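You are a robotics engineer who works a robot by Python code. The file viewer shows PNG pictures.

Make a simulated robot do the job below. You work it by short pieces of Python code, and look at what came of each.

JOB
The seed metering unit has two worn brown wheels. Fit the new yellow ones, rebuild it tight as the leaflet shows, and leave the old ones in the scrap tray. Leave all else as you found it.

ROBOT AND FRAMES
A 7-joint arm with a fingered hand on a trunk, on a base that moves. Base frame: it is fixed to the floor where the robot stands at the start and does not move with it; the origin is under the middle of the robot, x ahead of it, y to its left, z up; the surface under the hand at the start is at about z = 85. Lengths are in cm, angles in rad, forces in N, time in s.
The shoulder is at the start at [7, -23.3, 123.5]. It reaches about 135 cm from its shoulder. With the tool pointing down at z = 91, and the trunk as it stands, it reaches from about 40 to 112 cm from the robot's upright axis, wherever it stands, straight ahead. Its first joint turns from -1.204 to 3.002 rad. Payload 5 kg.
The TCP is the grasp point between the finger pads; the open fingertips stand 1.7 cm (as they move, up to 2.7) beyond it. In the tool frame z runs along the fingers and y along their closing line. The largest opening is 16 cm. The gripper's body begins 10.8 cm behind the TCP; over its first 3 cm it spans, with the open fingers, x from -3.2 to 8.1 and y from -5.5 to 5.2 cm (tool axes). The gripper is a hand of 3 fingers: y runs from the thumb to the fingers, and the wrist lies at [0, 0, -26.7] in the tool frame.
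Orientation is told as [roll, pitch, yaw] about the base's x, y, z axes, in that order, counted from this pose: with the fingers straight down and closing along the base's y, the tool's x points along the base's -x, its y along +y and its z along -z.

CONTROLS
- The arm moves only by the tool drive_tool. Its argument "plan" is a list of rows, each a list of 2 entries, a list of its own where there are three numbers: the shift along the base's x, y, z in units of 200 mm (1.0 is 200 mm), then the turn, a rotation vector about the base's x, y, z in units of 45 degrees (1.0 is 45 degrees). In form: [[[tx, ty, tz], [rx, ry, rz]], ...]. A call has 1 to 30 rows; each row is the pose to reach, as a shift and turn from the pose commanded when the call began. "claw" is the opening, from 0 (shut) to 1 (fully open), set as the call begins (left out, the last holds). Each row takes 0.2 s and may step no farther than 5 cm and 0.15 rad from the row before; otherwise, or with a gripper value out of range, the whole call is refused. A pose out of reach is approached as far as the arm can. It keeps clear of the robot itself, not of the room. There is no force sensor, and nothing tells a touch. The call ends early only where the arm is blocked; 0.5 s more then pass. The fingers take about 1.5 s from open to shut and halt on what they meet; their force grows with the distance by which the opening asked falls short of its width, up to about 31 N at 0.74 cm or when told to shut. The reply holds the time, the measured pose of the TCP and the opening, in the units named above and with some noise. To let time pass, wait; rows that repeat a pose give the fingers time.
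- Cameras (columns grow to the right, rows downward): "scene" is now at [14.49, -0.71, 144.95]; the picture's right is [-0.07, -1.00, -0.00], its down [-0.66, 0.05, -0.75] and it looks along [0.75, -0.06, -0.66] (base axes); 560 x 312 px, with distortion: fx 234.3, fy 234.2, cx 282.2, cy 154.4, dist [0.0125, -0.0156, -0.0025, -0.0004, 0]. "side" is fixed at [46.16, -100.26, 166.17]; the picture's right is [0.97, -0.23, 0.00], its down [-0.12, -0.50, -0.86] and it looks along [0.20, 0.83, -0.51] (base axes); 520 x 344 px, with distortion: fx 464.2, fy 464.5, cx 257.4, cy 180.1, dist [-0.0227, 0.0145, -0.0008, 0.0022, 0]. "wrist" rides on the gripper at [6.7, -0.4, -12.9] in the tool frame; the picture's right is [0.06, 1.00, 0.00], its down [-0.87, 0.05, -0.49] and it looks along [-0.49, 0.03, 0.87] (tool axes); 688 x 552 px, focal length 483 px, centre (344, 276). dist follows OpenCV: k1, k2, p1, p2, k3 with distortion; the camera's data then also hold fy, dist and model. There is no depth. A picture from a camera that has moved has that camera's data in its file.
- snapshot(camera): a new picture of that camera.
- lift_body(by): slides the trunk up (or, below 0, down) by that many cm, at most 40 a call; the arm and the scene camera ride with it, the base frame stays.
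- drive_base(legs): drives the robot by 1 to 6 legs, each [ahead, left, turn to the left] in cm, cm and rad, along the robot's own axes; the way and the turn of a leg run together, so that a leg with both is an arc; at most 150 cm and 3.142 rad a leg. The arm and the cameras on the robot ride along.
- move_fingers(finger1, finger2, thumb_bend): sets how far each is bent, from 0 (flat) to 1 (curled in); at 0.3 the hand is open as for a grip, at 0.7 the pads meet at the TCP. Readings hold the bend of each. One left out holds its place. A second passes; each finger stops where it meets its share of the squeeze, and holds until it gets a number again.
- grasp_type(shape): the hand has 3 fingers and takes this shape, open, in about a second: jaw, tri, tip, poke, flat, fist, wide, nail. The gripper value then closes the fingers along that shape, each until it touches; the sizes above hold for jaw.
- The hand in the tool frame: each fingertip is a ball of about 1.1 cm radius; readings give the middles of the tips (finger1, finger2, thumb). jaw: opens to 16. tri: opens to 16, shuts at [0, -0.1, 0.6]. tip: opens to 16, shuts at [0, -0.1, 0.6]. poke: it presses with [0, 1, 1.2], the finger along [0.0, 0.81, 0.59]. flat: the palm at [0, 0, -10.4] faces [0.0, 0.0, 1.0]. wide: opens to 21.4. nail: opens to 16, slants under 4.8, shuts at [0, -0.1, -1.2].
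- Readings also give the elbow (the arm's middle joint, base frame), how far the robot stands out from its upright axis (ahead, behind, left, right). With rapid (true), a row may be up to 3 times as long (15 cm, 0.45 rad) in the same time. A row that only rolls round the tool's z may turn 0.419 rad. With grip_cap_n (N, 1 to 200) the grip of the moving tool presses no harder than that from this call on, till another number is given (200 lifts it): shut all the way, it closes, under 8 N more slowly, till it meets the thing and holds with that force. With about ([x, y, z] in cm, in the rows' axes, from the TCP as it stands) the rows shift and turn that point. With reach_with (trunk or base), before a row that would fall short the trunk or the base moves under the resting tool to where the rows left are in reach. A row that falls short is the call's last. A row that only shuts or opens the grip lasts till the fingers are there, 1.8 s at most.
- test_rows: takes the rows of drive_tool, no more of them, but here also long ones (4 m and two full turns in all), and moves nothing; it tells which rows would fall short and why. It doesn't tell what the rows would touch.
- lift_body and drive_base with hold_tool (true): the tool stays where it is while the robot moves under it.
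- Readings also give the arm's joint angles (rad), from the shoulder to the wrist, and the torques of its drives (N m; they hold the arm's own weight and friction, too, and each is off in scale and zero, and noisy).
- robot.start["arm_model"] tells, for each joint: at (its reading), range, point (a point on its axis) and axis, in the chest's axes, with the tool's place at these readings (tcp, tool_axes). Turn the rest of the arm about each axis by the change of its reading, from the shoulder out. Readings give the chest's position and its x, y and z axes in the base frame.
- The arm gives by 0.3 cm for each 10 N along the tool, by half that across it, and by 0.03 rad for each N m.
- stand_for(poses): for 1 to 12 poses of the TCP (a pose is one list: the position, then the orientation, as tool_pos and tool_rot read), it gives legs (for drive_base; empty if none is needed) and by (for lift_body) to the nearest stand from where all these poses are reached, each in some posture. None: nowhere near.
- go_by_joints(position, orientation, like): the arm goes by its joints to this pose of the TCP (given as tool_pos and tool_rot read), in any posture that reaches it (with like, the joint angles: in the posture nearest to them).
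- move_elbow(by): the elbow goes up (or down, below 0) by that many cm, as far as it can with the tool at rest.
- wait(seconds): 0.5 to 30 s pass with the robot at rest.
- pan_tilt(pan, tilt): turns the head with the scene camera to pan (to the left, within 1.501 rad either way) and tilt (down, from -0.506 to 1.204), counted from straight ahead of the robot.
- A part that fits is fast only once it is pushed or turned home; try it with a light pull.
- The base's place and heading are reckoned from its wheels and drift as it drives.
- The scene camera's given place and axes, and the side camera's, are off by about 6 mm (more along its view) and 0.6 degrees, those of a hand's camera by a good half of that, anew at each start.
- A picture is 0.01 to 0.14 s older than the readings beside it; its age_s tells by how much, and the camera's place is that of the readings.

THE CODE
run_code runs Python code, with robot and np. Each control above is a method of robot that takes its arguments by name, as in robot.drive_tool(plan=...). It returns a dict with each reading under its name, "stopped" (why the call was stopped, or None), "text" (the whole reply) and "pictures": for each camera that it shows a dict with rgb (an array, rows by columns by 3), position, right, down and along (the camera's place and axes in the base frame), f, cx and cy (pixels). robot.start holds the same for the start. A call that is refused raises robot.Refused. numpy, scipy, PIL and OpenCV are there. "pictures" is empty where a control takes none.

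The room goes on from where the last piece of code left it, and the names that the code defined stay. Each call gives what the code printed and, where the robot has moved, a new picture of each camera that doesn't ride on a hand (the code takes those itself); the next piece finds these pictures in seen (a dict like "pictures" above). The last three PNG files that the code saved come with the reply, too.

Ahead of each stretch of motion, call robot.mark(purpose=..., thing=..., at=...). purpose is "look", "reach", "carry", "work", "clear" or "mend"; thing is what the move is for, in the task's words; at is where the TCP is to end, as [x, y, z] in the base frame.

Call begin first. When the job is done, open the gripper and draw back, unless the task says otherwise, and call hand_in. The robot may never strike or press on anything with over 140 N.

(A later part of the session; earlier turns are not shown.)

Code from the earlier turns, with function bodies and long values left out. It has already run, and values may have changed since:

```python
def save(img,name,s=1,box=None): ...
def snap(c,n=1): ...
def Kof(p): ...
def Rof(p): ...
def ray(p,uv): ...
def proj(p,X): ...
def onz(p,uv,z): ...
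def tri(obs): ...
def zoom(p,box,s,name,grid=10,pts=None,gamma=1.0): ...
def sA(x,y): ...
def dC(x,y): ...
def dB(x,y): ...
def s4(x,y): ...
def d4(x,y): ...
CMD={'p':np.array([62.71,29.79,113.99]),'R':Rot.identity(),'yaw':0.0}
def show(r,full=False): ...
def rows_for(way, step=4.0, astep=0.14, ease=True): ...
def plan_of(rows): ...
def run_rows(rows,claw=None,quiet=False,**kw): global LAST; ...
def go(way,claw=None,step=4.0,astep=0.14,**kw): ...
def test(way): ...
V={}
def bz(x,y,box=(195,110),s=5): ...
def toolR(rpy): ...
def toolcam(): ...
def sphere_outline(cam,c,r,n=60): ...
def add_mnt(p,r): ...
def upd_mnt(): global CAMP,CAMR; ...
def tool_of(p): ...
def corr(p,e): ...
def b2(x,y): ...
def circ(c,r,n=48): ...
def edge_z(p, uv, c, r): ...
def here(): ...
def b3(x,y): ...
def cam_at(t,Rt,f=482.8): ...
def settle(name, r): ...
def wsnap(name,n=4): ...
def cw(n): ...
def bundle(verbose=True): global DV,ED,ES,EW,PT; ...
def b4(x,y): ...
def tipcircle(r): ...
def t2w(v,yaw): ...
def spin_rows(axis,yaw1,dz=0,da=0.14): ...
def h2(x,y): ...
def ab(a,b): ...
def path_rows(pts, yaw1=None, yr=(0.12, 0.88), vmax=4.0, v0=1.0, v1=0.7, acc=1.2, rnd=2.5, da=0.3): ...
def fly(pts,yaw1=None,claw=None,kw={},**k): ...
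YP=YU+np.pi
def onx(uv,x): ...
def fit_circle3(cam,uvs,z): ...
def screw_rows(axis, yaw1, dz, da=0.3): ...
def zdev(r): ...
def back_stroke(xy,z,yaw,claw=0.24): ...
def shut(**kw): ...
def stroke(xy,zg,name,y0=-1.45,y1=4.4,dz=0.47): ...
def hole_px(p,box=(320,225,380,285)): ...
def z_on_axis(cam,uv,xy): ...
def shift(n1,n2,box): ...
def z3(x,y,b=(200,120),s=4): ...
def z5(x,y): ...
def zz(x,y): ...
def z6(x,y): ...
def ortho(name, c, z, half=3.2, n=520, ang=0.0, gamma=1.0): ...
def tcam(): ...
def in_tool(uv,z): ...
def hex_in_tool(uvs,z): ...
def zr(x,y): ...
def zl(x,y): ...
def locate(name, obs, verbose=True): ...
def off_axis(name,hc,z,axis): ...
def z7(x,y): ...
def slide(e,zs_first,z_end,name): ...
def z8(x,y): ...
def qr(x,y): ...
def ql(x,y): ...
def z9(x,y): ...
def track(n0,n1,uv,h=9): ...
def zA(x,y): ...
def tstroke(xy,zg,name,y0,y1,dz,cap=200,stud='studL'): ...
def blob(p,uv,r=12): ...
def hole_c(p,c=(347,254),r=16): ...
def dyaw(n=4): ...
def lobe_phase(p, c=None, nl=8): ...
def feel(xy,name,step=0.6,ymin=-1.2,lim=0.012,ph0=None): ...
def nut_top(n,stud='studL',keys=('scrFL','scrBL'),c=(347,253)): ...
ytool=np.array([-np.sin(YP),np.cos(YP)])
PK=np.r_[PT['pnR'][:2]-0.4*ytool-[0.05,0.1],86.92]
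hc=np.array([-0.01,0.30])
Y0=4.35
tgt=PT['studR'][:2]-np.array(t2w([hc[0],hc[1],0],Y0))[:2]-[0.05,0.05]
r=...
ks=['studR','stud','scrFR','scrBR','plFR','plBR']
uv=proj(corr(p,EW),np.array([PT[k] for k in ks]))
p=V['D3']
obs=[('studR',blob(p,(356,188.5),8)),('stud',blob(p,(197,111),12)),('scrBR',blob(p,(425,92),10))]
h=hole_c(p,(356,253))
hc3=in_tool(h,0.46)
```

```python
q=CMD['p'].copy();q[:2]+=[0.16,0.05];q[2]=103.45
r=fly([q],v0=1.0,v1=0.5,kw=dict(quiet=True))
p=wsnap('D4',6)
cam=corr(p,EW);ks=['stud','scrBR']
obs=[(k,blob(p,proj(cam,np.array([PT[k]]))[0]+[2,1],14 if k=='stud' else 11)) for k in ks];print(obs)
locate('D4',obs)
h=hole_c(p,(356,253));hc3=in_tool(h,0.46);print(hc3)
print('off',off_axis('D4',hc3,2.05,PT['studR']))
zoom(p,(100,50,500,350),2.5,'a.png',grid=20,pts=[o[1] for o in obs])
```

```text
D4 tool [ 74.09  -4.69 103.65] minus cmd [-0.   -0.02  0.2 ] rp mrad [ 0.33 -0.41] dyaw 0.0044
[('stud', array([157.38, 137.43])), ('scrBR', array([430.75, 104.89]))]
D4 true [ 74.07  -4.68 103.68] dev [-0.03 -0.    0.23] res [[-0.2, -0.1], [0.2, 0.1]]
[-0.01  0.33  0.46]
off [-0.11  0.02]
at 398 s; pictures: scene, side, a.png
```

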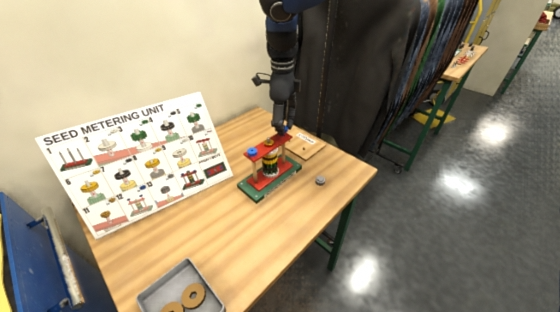

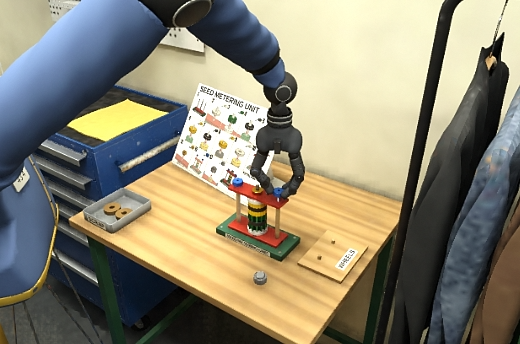

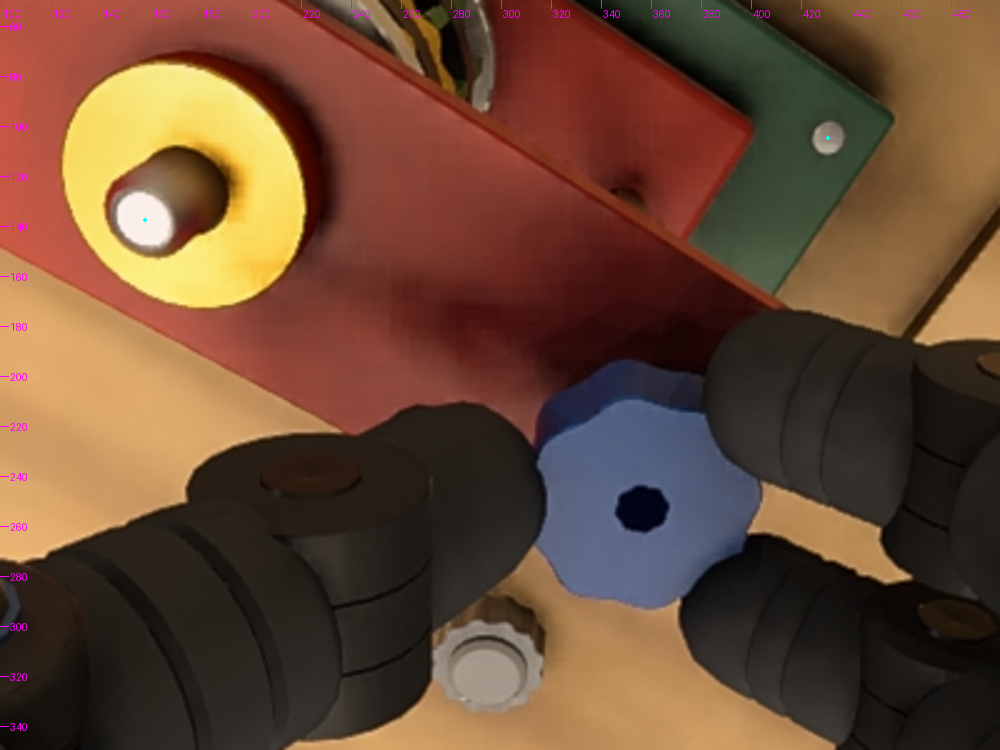

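```python
q=CMD['p'].copy();q[:2]+=[-0.10,0.02]
r=run_rows([(np.r_[q[:2],z],Y0) for z in (103.35,103.15,102.95,102.72)],quiet=True)
p=wsnap('D5',4)
cam=corr(p,EW)
obs=[(k,blob(p,proj(cam,np.array([PT[k]]))[0]+[2,1],14 if k=='stud' else 11)) for k in ks];print(obs)
locate('D5',obs)
h=hole_c(p,(356,253));hc3=in_tool(h,0.46);print(h,hc3)
print('off',off_axis('D5',hc3,2.05,PT['studR']),r['joint torques'])
zoom(p,(200,130,520,400),3,'a.png',grid=20)
```

```text
D5 tool [ 74.03  -4.61 102.86] minus cmd [0.03 0.05 0.14] rp mrad [ 1.62 -1.07] dyaw 0.0036
[('stud', array([150.15, 145.48])), ('scrBR', array([433.59, 107.9 ]))]
D5 true [ 74.01  -4.64 102.9 ] dev [0.01 0.02 0.18] res [[-0.2, 0.2], [0.3, -0.1]]
[356.59 253.34] [-0.02  0.34  0.46]
off [-0.06 -0.02] [46.91, 1.59, 12.38, -11.09, 0.29, -0.02, -0.99]
at 400 s; pictures: scene, side, a.png
```

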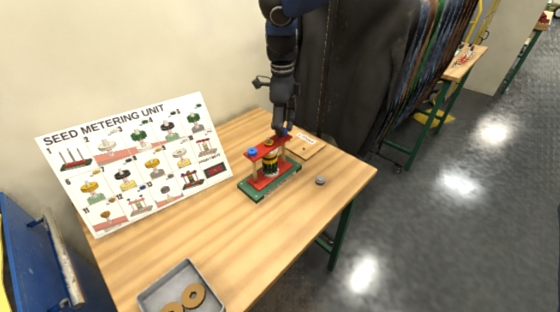

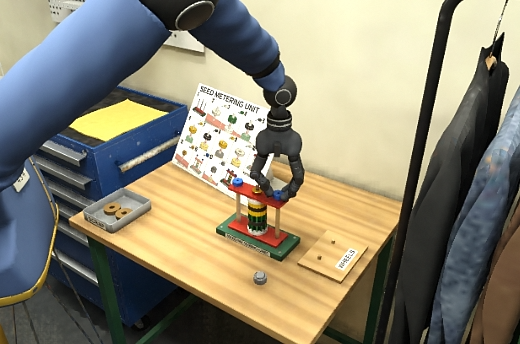

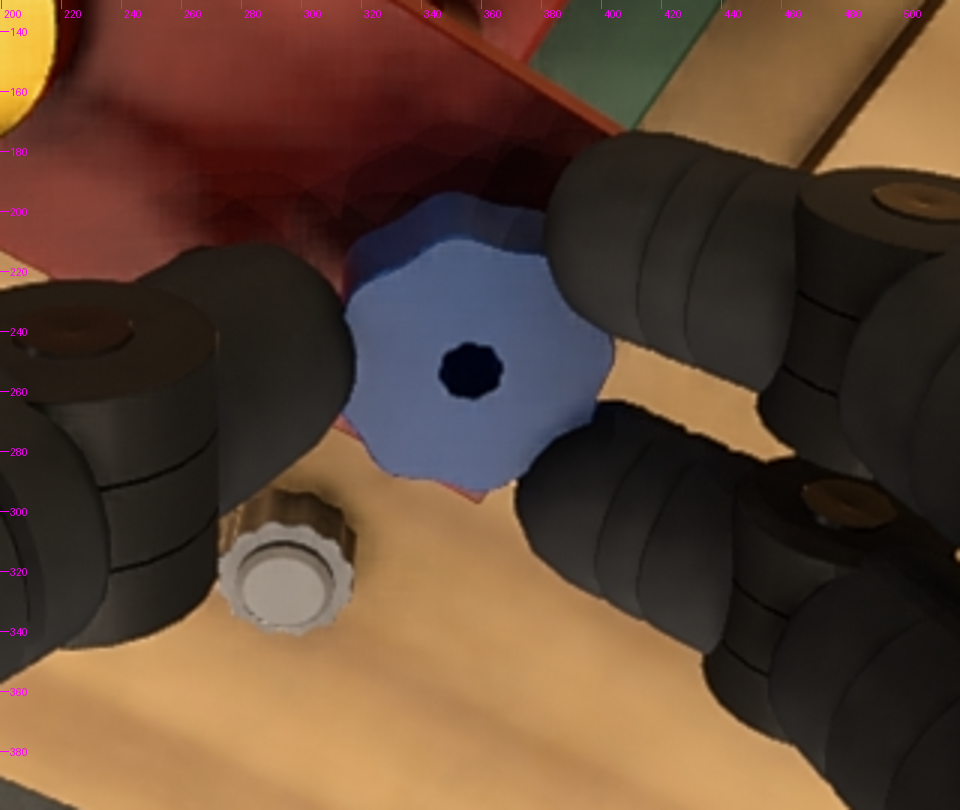

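```python
robot.mark(purpose='work',thing='right blue nut',at=[74.26,-4.79,102.3])
q=CMD['p'].copy();q[:2]+=[-0.06,-0.01]
AXR=q[:2]+t2w([-0.01,0.33],Y0);print(AXR)
rows=[(np.r_[q[:2],z],Y0) for z in (102.52,102.37)]
C0=dict(CMD);CMD['p']=rows[-1][0].copy();rows+=screw_rows(AXR,-1.42,-0.1,da=0.4);CMD.update(C0)
r=run_rows(rows,quiet=False);print(zdev(r),r['joint torques'])
p=wsnap('D6',4)
cam=corr(p,EW);ks=['studR','stud','scrFR','scrBR','nutL']
uv=proj(cam,np.array([PT[k] for k in ks]));print(dict(zip(ks,uv.round(1).tolist())))
h=hole_c(p,(356,253));print(h,z_on_axis(cam,h,PT['studR']))
zoom(p,(0,0,688,552),1.5,'a.png',grid=50,pts=uv)
```

```text
[74.24 -4.79]
t 403.9 pos [74.08, -4.9, 102.42] rot [0.002, 0.0, -1.424] w 1.86 stop None | cmd [ 73.91  -4.83 102.27] -1.42
   tips [[1.56, 1.92, 0.6], [-1.51, 1.86, 0.66], [-0.07, -2.12, 0.56]] q [2.087, 0.401, -1.981, 1.824, -1.264, 0.401, 2.813]
0.2190103713567737 [45.47, -0.5, 14.19, -6.7, -0.31, 0.68, -1.1]
D6 tool [ 74.04  -4.88 102.49] minus cmd [ 0.13 -0.04  0.22] rp mrad [ 2.91 -0.49] dyaw -0.0032
{'studR': [352.8, 239.5], 'stud': [221.1, 49.4], 'scrFR': [320.4, 212.8], 'scrBR': [432.2, 152.3], 'nutL': [31.1, -273.9]}
[356.28 253.87] 102.22922503499441
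at 404 s; pictures: scene, side, a.png
```

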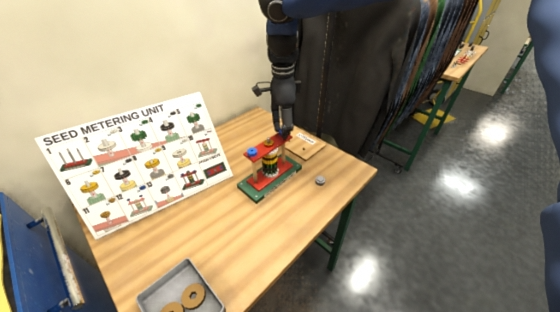

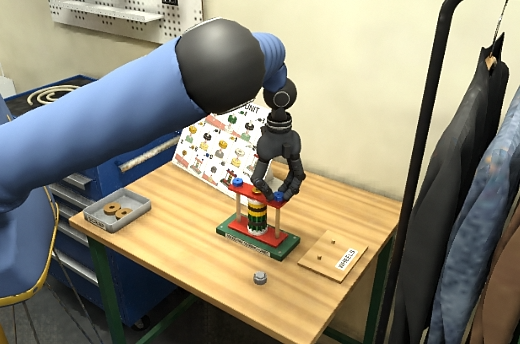

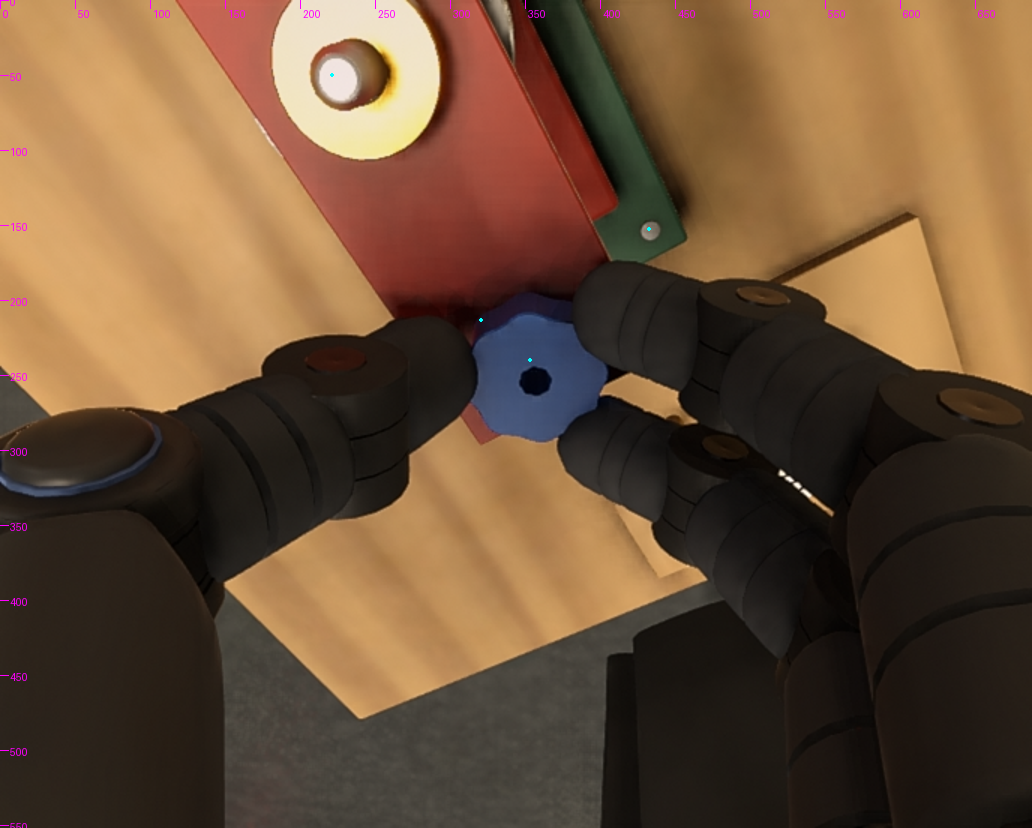

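```python
def nut_topR(n,c=(347,253)):
    p=V[n];cam=corr(p,EW)
    obs=[('stud',blob(p,proj(cam,np.array([PT['stud']]))[0]+[3,2],17)),('scrBR',blob(p,proj(cam,np.array([PT['scrBR']]))[0],10))]
    locate(n,obs);h=hole_c(p,c);z=z_on_axis(cw(n),h,PT['studR']);print(n,h.round(2),'top',round(z,3),lobe_phase(p,h));return z
nut_topR('D6',(356,253))
XR=np.array([74.21,-4.79])
d=stroke(XR,102.2,'E2',y0=4.37,y1=-1.42,dz=-0.09);nut_topR('E2a');nut_topR('E2b')
zoom(V['E2b'],(200,130,520,400),3,'a.png',grid=20)
```

```text
D6 true [ 73.95  -4.82 102.51] dev [0.04 0.01 0.24] res [[-0.3, -0.1], [0.2, 0.0]]
D6 [356.28 253.87] top 102.1 (-0.24, 0.059)
grip [-0.03 -0.15] 2.51 0.25
E2a tool [ 74.3   -4.87 102.45] minus cmd [ 0.09 -0.08  0.25] rp mrad [-5.65  1.32] dyaw -0.0028
t 414.4 zdev 0.22 tq [50.51, 0.16, 16.55, -5.73, 0.29, 0.85, -1.11] q [2.066, 0.401, -1.957, 1.812, -1.292, 0.391, 2.803] (array([ 0.05, -0.11]), np.float64(2.327616189742129))
E2b tool [ 74.27  -4.86 102.33] minus cmd [ 0.06 -0.07  0.22] rp mrad [ 0.83 -3.46] dyaw -0.0064
E2a true [ 74.27  -4.76 102.47] dev [0.06 0.03 0.27] res [[-0.2, -0.1], [0.1, -0.2]]
E2a [346.58 254.94] top 102.128 (0.071, 0.061)
E2b true [ 74.24  -4.79 102.32] dev [ 0.03 -0.    0.21] res [[0.0, -0.2], [-0.1, -0.0]]
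E2b [346.78 254.5 ] top 102.01 (0.137, 0.044)
at 414 s; pictures: scene, side, a.png
```

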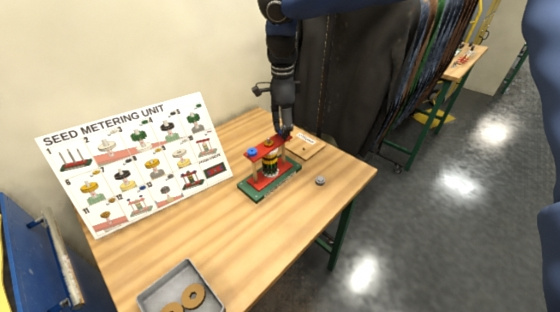

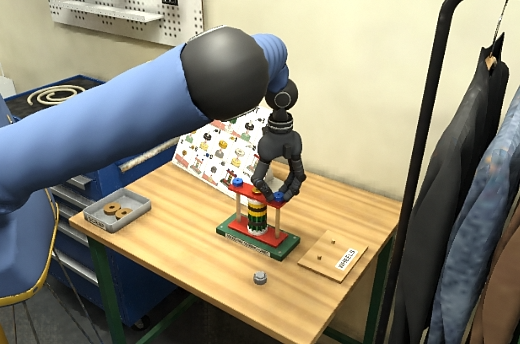

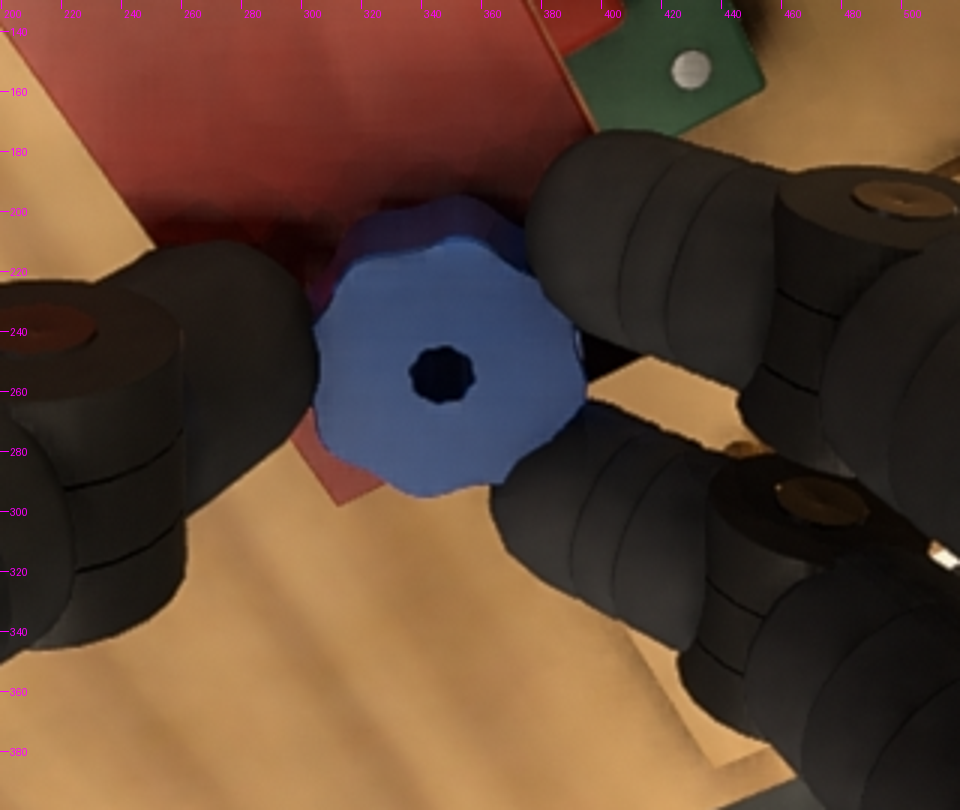

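```python
d=stroke(XR,102.13,'E3',y0=4.37,y1=-1.42,dz=-0.09);z=nut_topR('E3b')
if 101.85<z<101.98:
    d=stroke(XR,102.10,'E4',y0=4.37,y1=-1.42,dz=-0.08);z=nut_topR('E4b')
    zoom(V['E4b'],(200,130,520,400),3,'a.png',grid=20)
```

```text
grip [ 0.01 -0.04] 2.37 0.14
E3a tool [ 74.21  -4.85 102.27] minus cmd [-0.   -0.06  0.14] rp mrad [-1.77 -3.93] dyaw 0.0021
t 424.8 zdev 0.15 tq [49.44, -1.09, 18.82, -6.83, 1.11, -0.11, -1.43] q [2.063, 0.405, -1.955, 1.813, -1.29, 0.387, 2.805] (array([ 0.06, -0.02]), np.float64(2.3253539627375295))
E3b tool [ 74.26  -4.87 102.19] minus cmd [ 0.05 -0.08  0.15] rp mrad [1.85 1.27] dyaw -0.0071
E3b true [ 74.2   -4.83 102.21] dev [-0.01 -0.04  0.17] res [[-0.1, -0.2], [0.1, 0.2]]
E3b [348.74 254.32] top 101.946 (0.375, 0.067)
grip [-0.08 -0.03] 2.44 0.18
E4a tool [ 74.25  -4.79 102.28] minus cmd [ 0.04 -0.    0.18] rp mrad [-5.09  4.13] dyaw -0.0026
t 435.5 zdev 0.14 tq [52.39, -0.04, 17.01, -8.9, -0.26, -0.1, -0.83] q [2.066, 0.405, -1.957, 1.813, -1.288, 0.391, 2.794] (array([-0.08, -0.07]), np.float64(2.326885454753639))
E4b tool [ 74.32  -4.82 102.16] minus cmd [ 0.11 -0.03  0.14] rp mrad [ 0.57 -0.18] dyaw 0.0031
E4b true [ 74.21  -4.79 102.18] dev [-0.   -0.    0.16] res [[-0.3, -0.1], [0.1, -0.0]]
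E4b [348.13 254.02] top 101.826 (-0.159, 0.048)
at 436 s; pictures: scene, side, a.png
```

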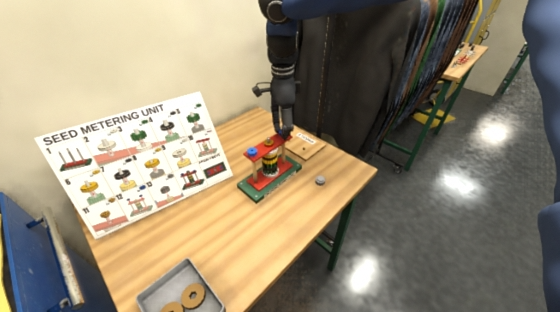

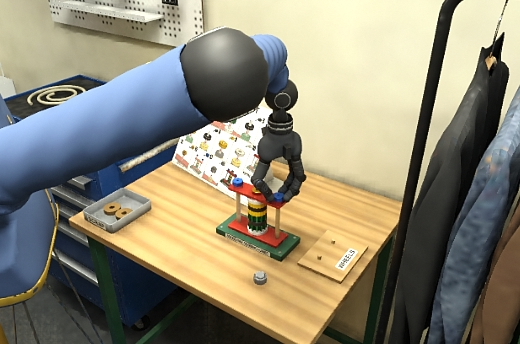

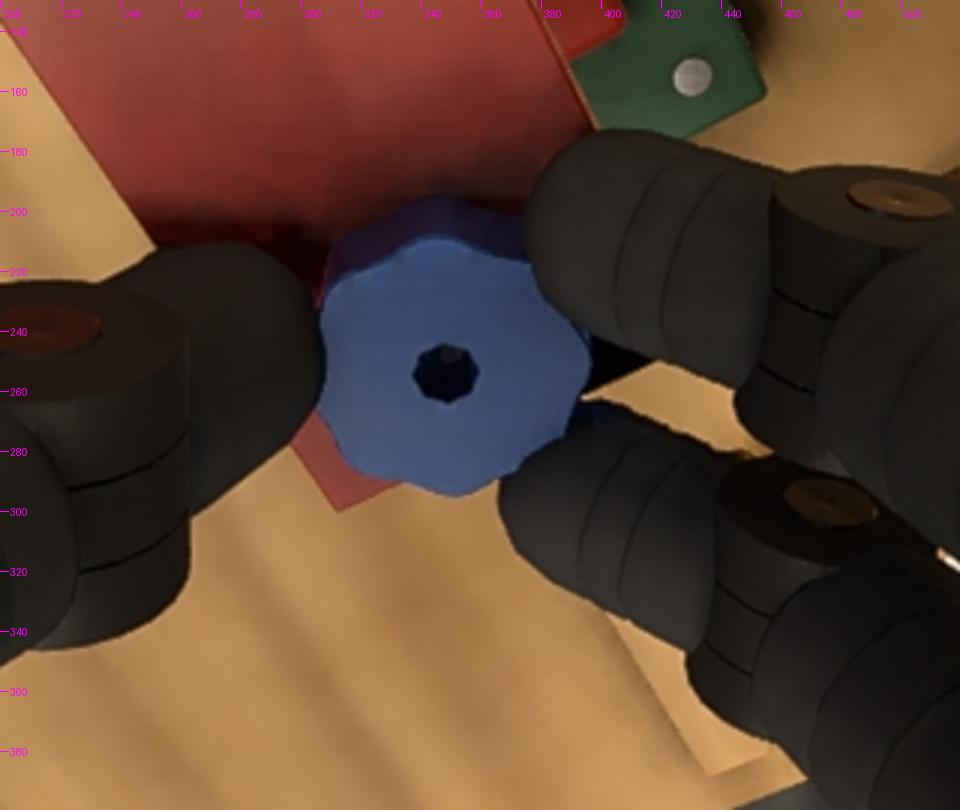

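```python
r=back_stroke(XR,102.10,4.37)
r=shut(grip_cap_n=200);print('grip',tipcircle(r),zdev(r),r['joint torques'])
p=wsnap('E5a',3);ph=lobe_phase(p)[0];print(ph)
r=run_rows(screw_rows(XR,4.37-4.0,-0.04,da=0.4),quiet=True)
p=wsnap('E5b',3);print(lobe_phase(p),tipcircle(r),r['joint torques'],r['stopped'])
zoom(V['E5a'],(200,130,520,400),3,'a.png',grid=20);zoom(V['E5b'],(200,130,520,400),3,'b.png',grid=20)
```

```text
grip (array([-0.06,  0.01]), np.float64(2.350070279546444)) 0.06665885283425155 [46.64, 3.75, 8.81, -9.56, 0.29, -0.23, -1.03]
E5a tool [ 74.22  -4.8  102.17] minus cmd [ 0.01 -0.01  0.07] rp mrad [-1.26 -2.01] dyaw 0.0002
0.163
E5b tool [ 74.37  -4.82 102.12] minus cmd [ 0.16 -0.03  0.06] rp mrad [ 1.08 -2.5 ] dyaw 0.0079
(0.115, 0.033) (array([-0.02, -0.03]), np.float64(2.315510625107489)) [52.79, -1.27, 16.59, -10.83, 0.64, 0.34, -0.51] None
at 445 s; pictures: scene, side, a.png, b.png
```

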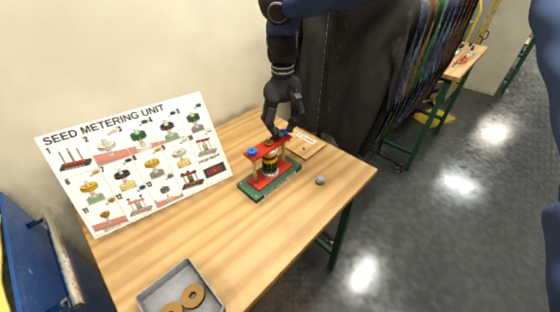

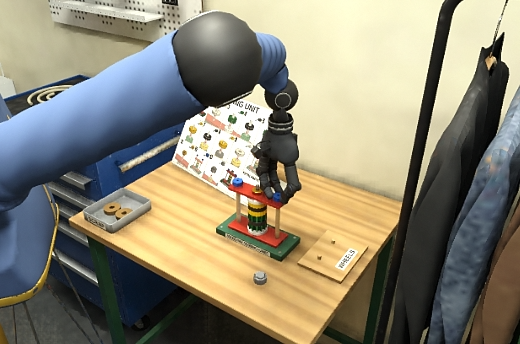

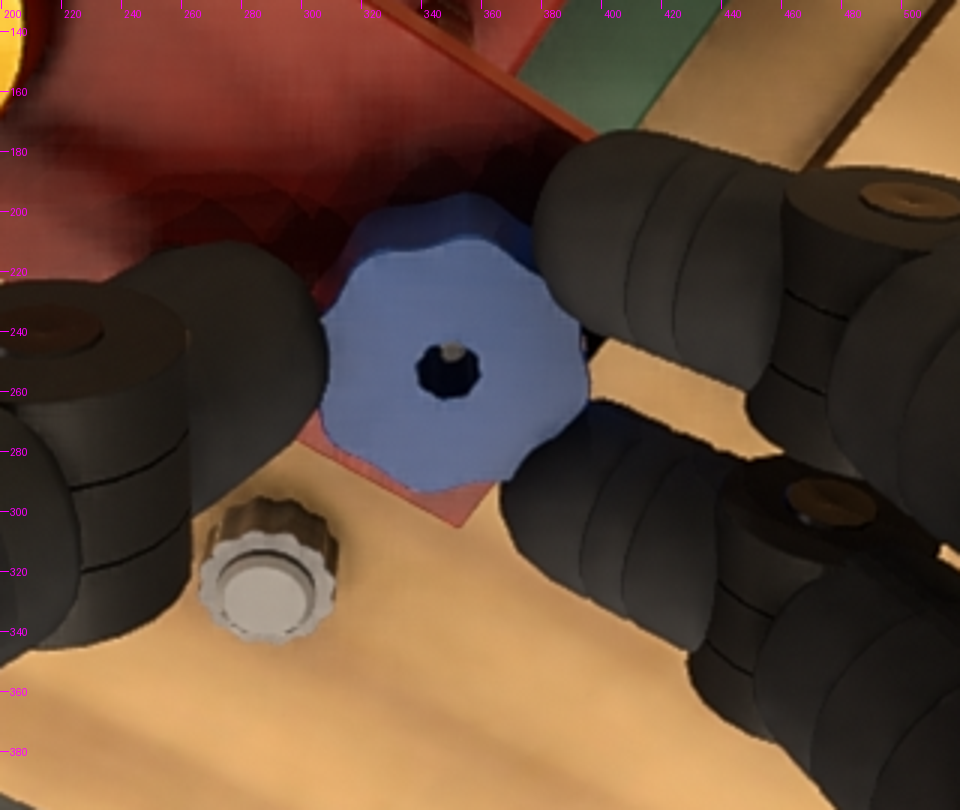

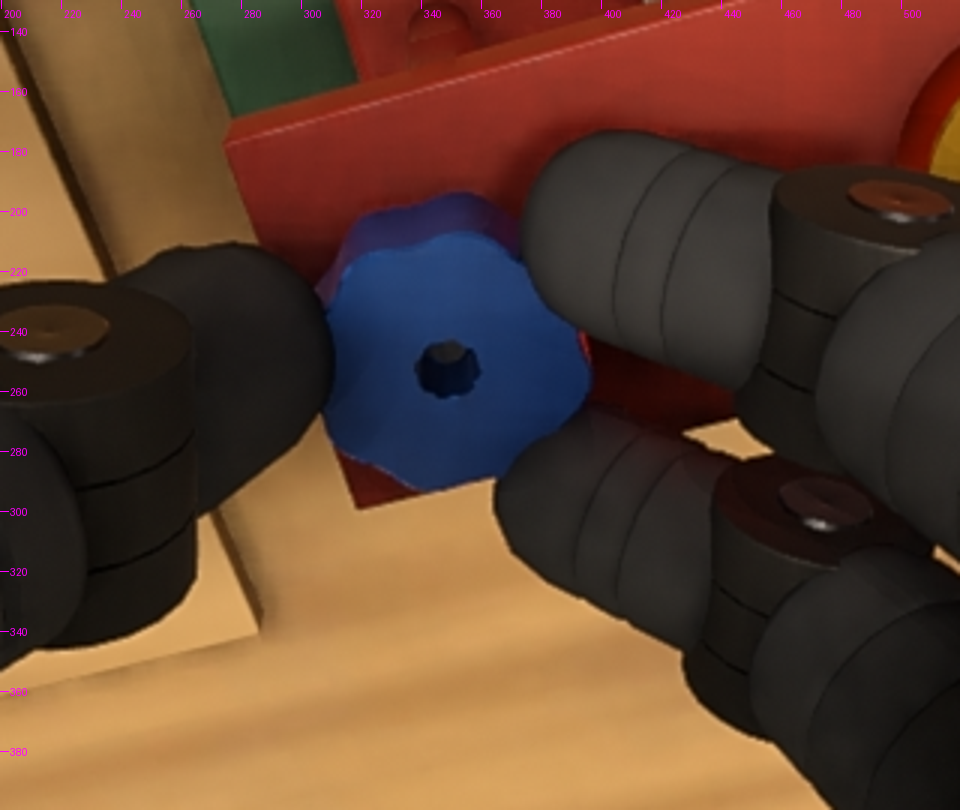

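```python
r=run_rows(screw_rows(XR,CMD['yaw']-0.9,0,da=0.25),quiet=True)
p=wsnap('E6',3);h=hole_c(p,(347,256));print(h,lobe_phase(p,h),tipcircle(r),r['joint torques'],r['fingertips'],r['stopped'])
zoom(p,(200,130,520,400),3,'a.png',grid=20)
```

```text
E6 tool [ 74.11  -4.78 102.15] minus cmd [-0.1   0.01  0.09] rp mrad [-0.24  4.3 ] dyaw 0.0098
[348.41 258.41] (-0.225, 0.047) (array([-0.23, -0.03]), np.float64(2.3266272075621726)) [52.85, 2.28, 17.16, -10.96, 0.16, -1.01, -0.38] [[1.56, 1.45, 0.52], [-1.53, 1.9, 0.71], [0.06, -2.34, 0.4]] None
at 447 s; pictures: scene, side, a.png
```

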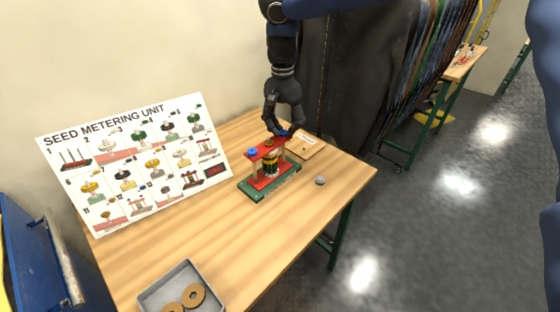

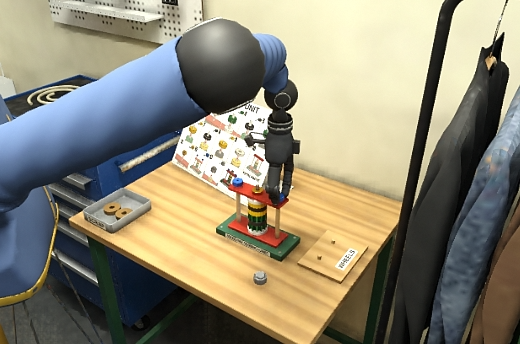

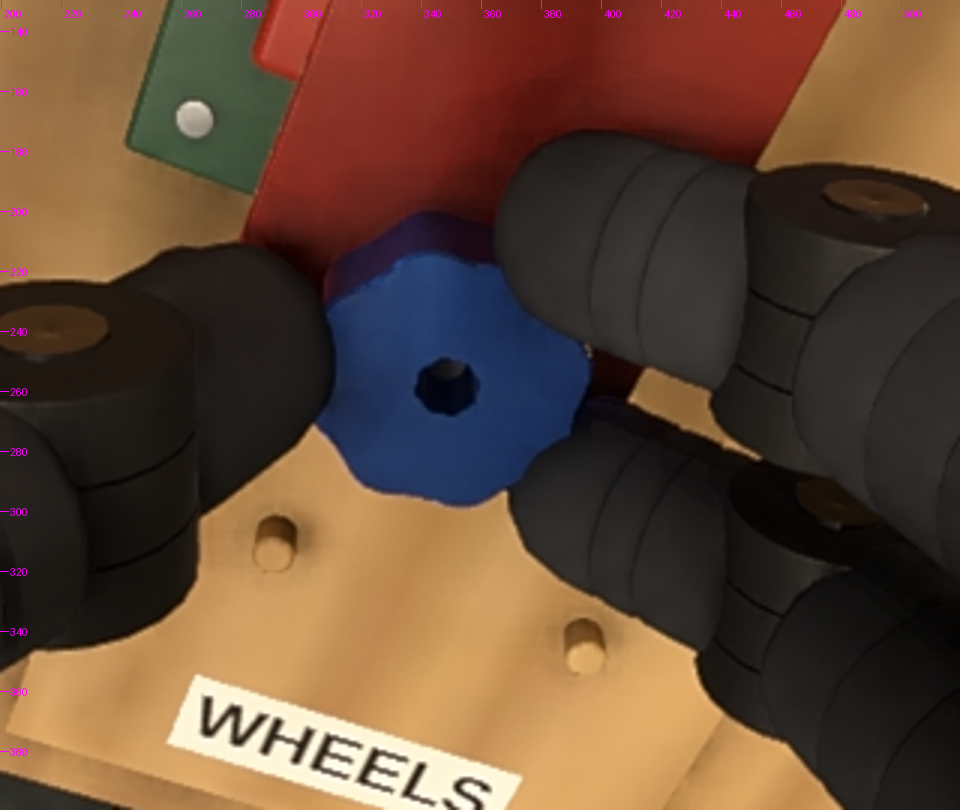

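```python
r=run_rows(screw_rows(XR,CMD['yaw']-0.6,0,da=0.2),quiet=True)
p=wsnap('E7',3);h=hole_c(p,(347,261));print(h,lobe_phase(p,h),tipcircle(r),r['joint torques'],r['fingertips'],r['stopped'])
zoom(p,(200,130,520,400),3,'a.png',grid=20)
```

```text
E7 tool [ 74.02  -4.5  102.1 ] minus cmd [-0.19  0.29  0.04] rp mrad [-3.34 -0.25] dyaw 0.0126
[348.02 265.95] (0.267, 0.054) (array([-0.47, -0.06]), np.float64(2.2653971167066187)) [52.34, 5.83, 12.52, -11.4, -2.01, -2.21, -0.83] [[1.5, 1.06, 0.33], [-1.46, 1.98, 0.69], [-0.03, -2.28, 0.42]] None
at 448 s; pictures: scene, side, a.png
```

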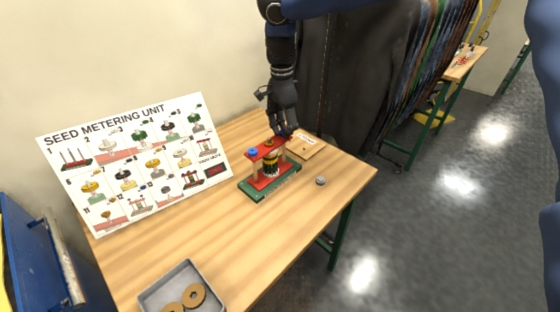

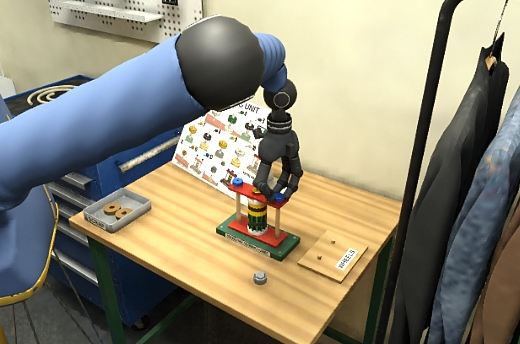

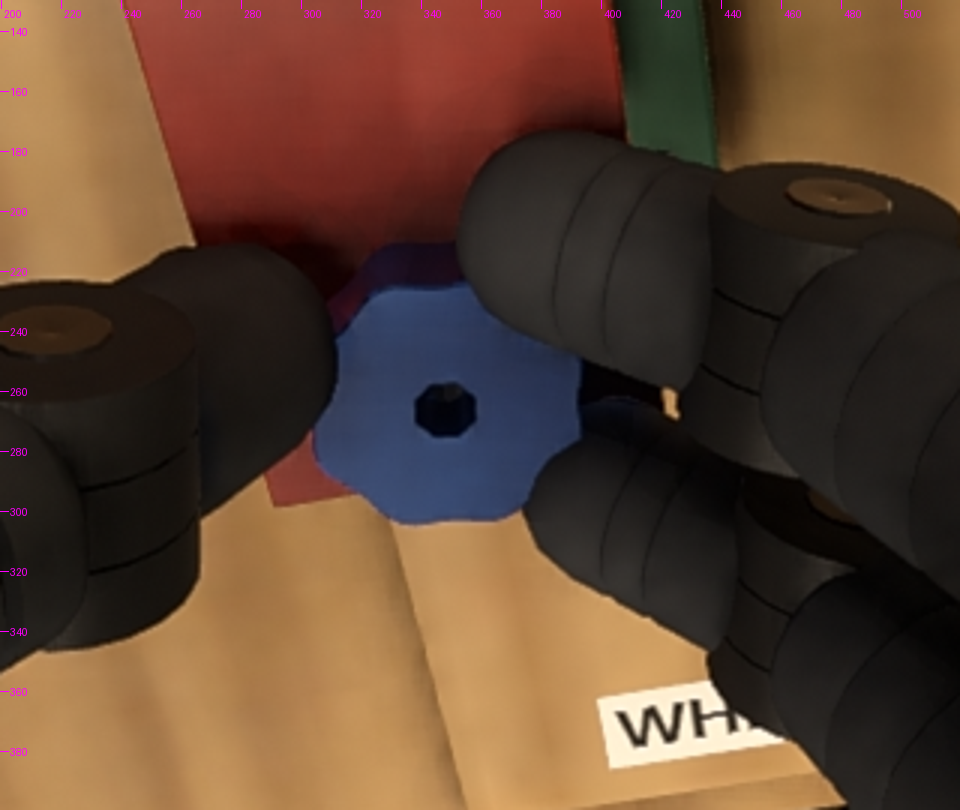

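```python
robot.mark(purpose='clear',thing='right blue nut',at=[74.2,-4.8,106])
r=run_rows([(CMD['p'].copy(),CMD['yaw'])],claw=0.30,quiet=True)
p=wsnap('E8',4);zoom(p,(150,20,560,400),2.5,'b.png',grid=20)
nut_topR('E8',(348,251))
CAP=np.array([66.46,-16.54]);PK=np.r_[CAP-0.2*ytool-[0.08,0.15],86.85]
robot.mark(purpose='reach',thing='grey cap',at=[float(PK[0]),float(PK[1]),87.05])
r=fly([(74.21,-4.79,106.0),(67.8,-14.4,105.5),(PK[0],PK[1],99),(PK[0],PK[1],91)],YP,claw=0.34,yr=(0.12,0.9),da=0.148,v1=1.2,kw=dict(quiet=False))
p=wsnap('F1',4);zoom(p,(0,0,688,552),1.5,'a.png',grid=50,pts=proj(corr(p,EW),np.array([np.r_[CAP,87.36]])))
```

```text
E8 tool [ 74.22  -4.75 102.21] minus cmd [0.01 0.04 0.15] rp mrad [-3.15  0.96] dyaw -0.0022
E8 true [ 74.2   -4.7  102.21] dev [-0.01  0.09  0.15] res [[-0.0, -0.1], [0.1, 0.1]]
E8 [346.56 255.59] top 101.754 (0.246, 0.058)
t 454.9 pos [66.58, -16.51, 91.21] rot [-0.002, -0.003, 2.296] w 5.39 stop None | cmd [ 66.53 -16.56  91.  ] 2.297
   tips [[1.51, 3.74, 0.63], [-1.53, 3.72, 0.54], [0.15, -3.87, 0.48]] q [2.089, 0.585, -2.192, 2.08, -1.091, 0.218, -0.883]
F1 tool [ 66.59 -16.45  91.18] minus cmd [0.06 0.11 0.18] rp mrad [-2.39 -2.5 ] dyaw 0.0005
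at 455 s; pictures: scene, side, b.png, a.png
```

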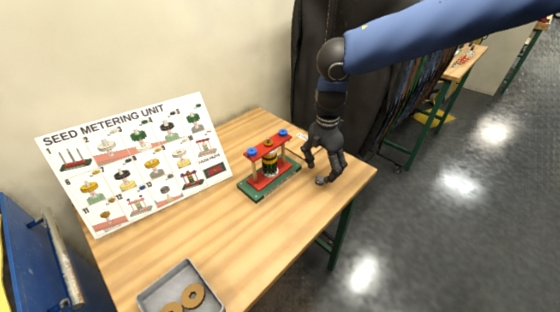

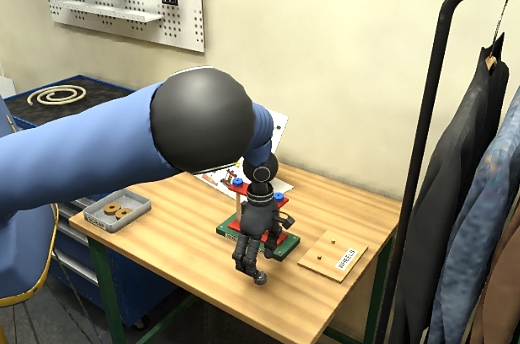

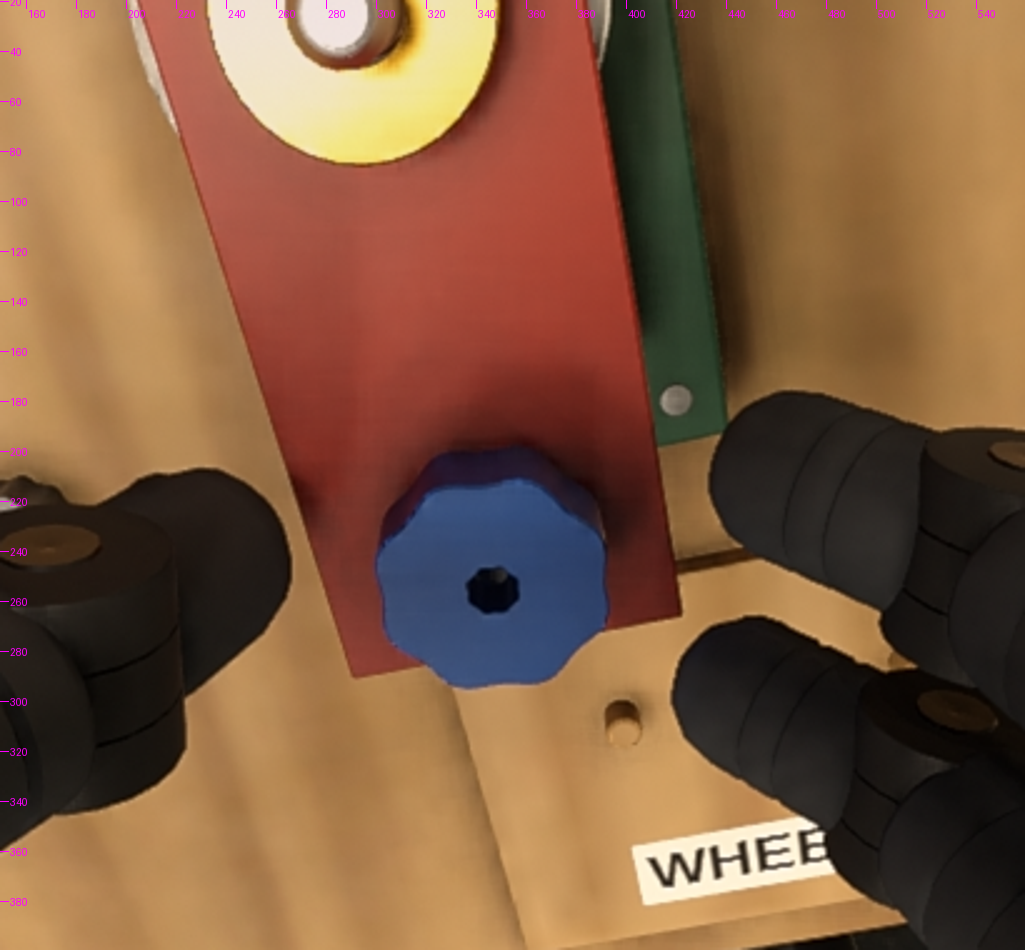

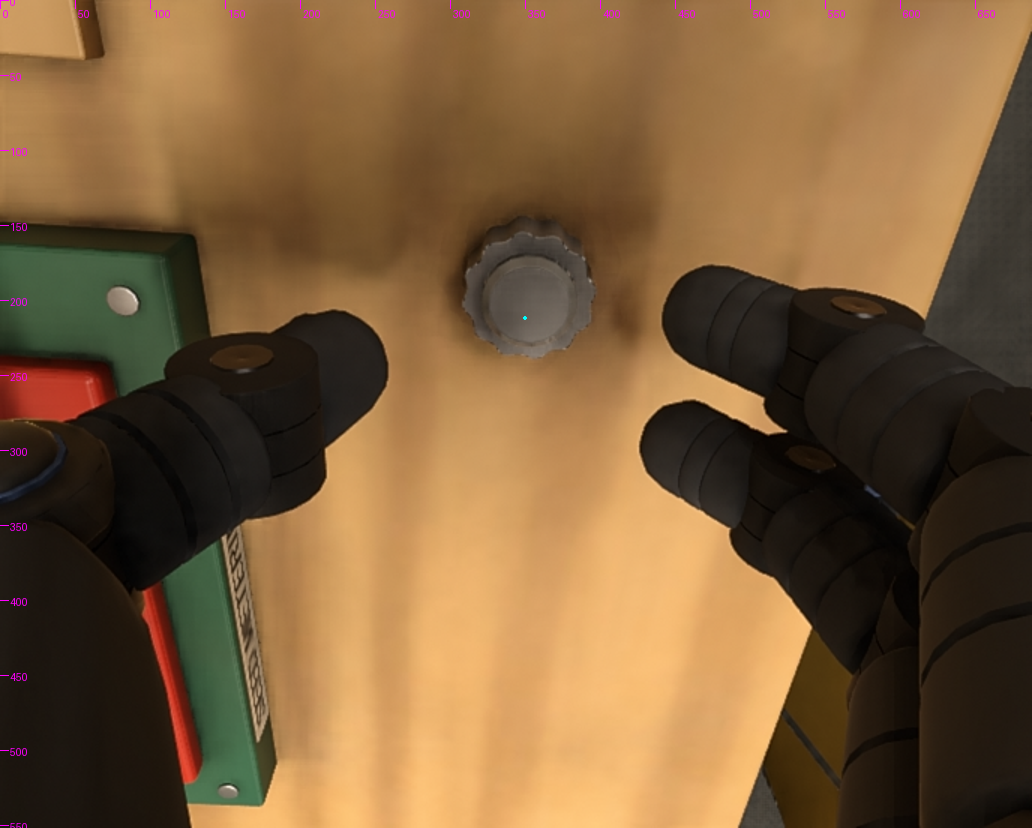

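```python
p=V['F1'];cam=corr(p,EW)
c=onz(cam,(352.3,201.8),87.36);print(c, onz(cam,(352,195),86.8))
an=np.linspace(0,2*np.pi,40,endpoint=False)
def ring(c,R_,z): return np.c_[c[0]+R_*np.cos(an),c[1]+R_*np.sin(an),z+0*an]
zoom(p,(295,135,410,250),8,'a.png',grid=10,pts=np.vstack([proj(cam,ring(c,1.0,87.36)),proj(cam,ring(c,1.7,86.8))]),gamma=0.7)
```

```text
[ 66.66 -16.87  87.36] [ 66.7 -16.9  86.8]
at 455 s; pictures: a.png
```

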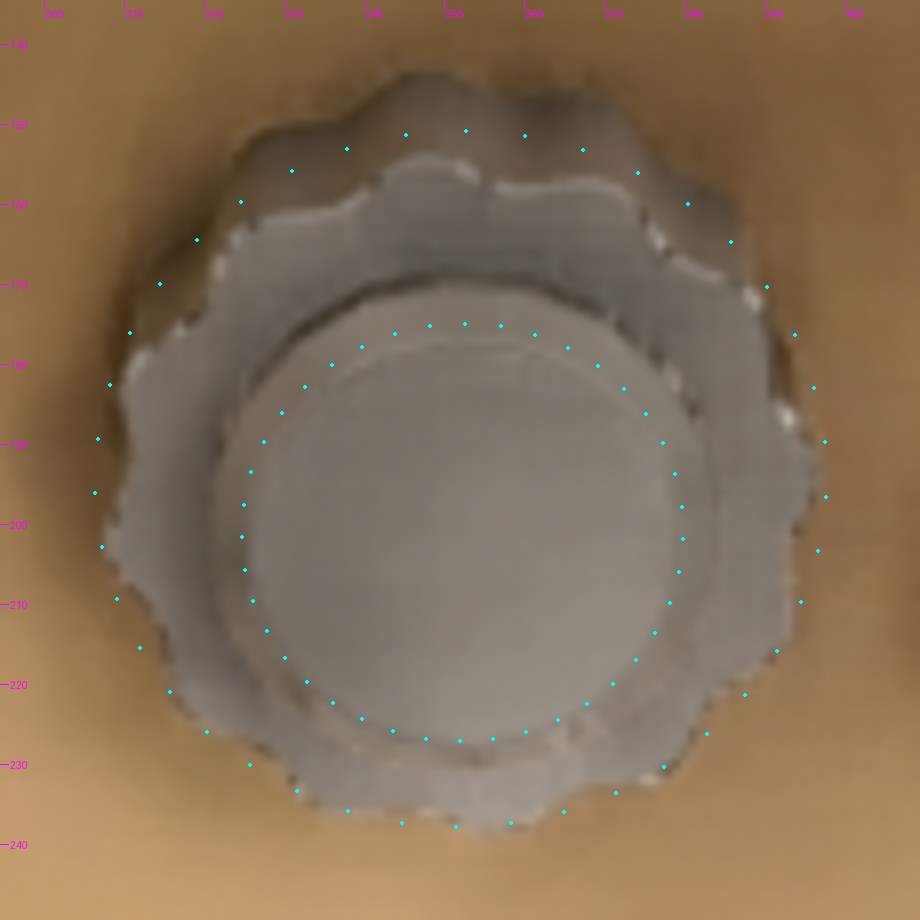

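```python
CAP=np.array([66.63,-16.83]);PK=np.r_[CAP-0.2*ytool-[0.06,0.11],86.82]
r=fly([(PK[0],PK[1],89),PK],v0=1.2,v1=0.6,kw=dict(quiet=True))
r=shut(grip_cap_n=25);print(tipcircle(r),zdev(r));show(r)
p=wsnap('F2',6)
zoom(p,(280,180,430,330),6,'a.png',grid=10,gamma=0.6)
```

```text
(array([-0.08,  0.2 ]), np.float64(2.487599366665206)) 0.07644127912605825
t 457.6 pos [66.79, -16.85, 86.83] rot [-0.002, -0.003, 2.296] w 2.54 stop None | cmd [ 66.72 -16.81  86.82] 2.297
   tips [[1.53, 2.1, 0.56], [-1.45, 2.28, 0.54], [0.06, -2.28, 0.42]] q [2.026, 0.583, -2.21, 2.065, -1.068, 0.155, -0.895]
F2 tool [ 66.8  -16.79  86.9 ] minus cmd [0.08 0.02 0.08] rp mrad [-2.84 -2.55] dyaw 0.0004
at 458 s; pictures: scene, side, a.png
```

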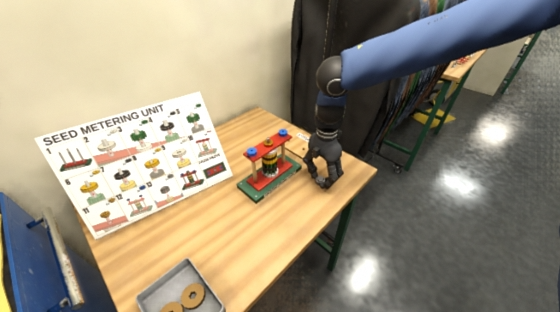

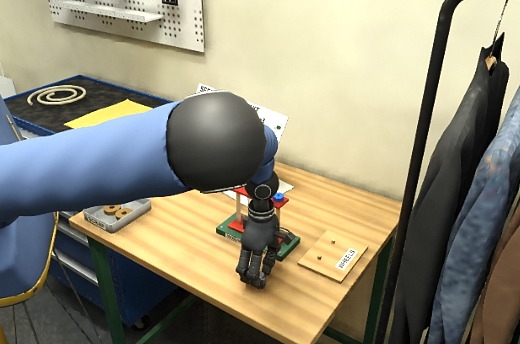

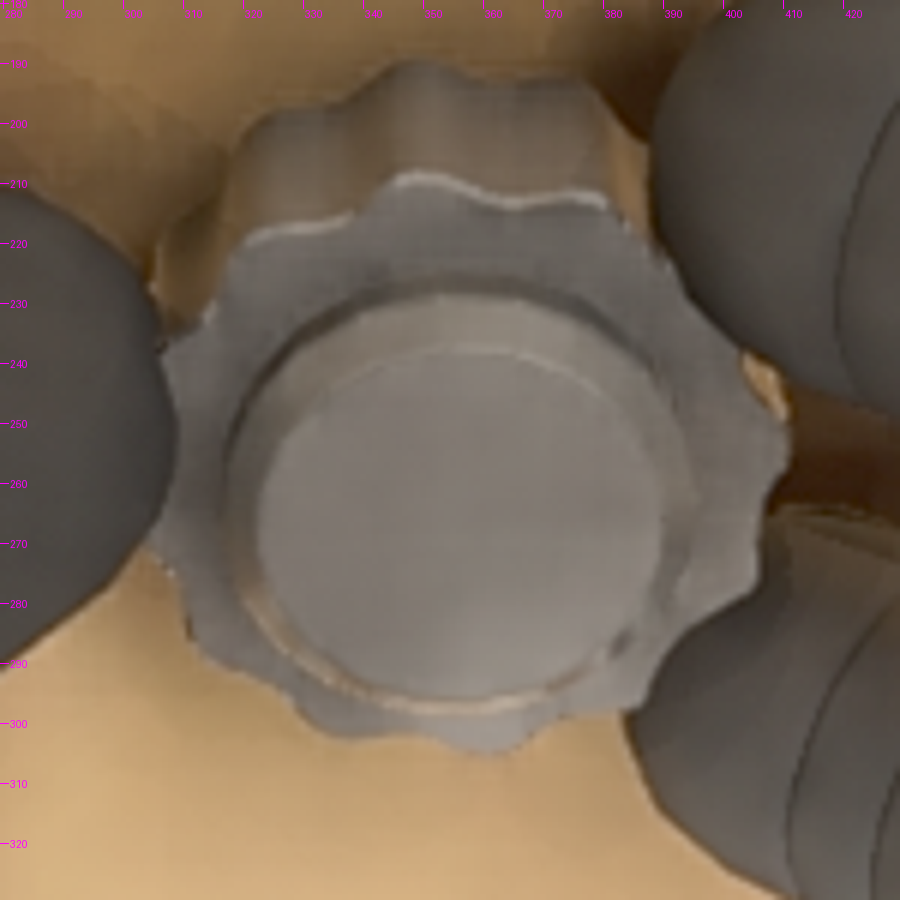

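```python
def cap_c(ext,z):
    P=np.array([in_tool(u,z) for u in ext]);return np.array([(P[2,0]+P[3,0])/2,(P[0,1]+P[1,1])/2]),P
hcC,P=cap_c([(322.7,267),(389.7,266),(356,237.3),(356,295.5)],-0.46);print(hcC,P)
tgt=PT['stud'][:2]-t2w(hcC,Y0)-[-0.02,0.02]
robot.mark(purpose='carry',thing='grey cap',at=[float(tgt[0]),float(tgt[1]),102.9])
r=fly([(PK[0],PK[1],99),(67.5,-12,107.5),(tgt[0],tgt[1],108),(tgt[0],tgt[1],104.8)],Y0,yr=(0.3,0.9),da=0.148,v0=0.8,v1=0.6,rnd=3,kw=dict(quiet=False))
p=wsnap('F3',6)
ks=['nutL','nutR','scrFL','scrBL','scrFR','scrBR']
uv=proj(corr(p,EW),np.array([PT[k] for k in ks]));print(dict(zip(ks,uv.round(1).tolist())))
zoom(p,(0,0,688,552),1.5,'a.png',grid=50,pts=uv)
zoom(p,(280,180,430,330),6,'b.png',grid=10,gamma=0.6)
```

```text
[-0.01  0.3 ] [[-0.06 -0.67 -0.46]
 [ 0.09  1.26 -0.46]
 [ 0.94  0.22 -0.46]
 [-0.97  0.37 -0.46]]
t 462.0 pos [69.65, 0.04, 104.87] rot [-0.003, 0.002, -1.934] w 2.5 stop None | cmd [ 69.71   0.15 104.8 ] 4.35
   tips [[1.53, 2.1, 0.56], [-1.45, 2.28, 0.54], [-0.06, -2.18, 0.43]] q [2.292, 0.271, -2.171, 1.908, -0.99, 0.531, -2.766]
F3 tool [ 69.6    0.11 104.92] minus cmd [-0.11 -0.04  0.12] rp mrad [-1.79  1.55] dyaw -0.0001
{'nutL': [184.0, 118.7], 'nutR': [498.0, 297.6], 'scrFL': [178.5, 94.9], 'scrBL': [231.8, -34.0], 'scrFR': [440.9, 247.8], 'scrBR': [512.8, 155.3]}
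at 462 s; pictures: scene, side, a.png, b.png
```

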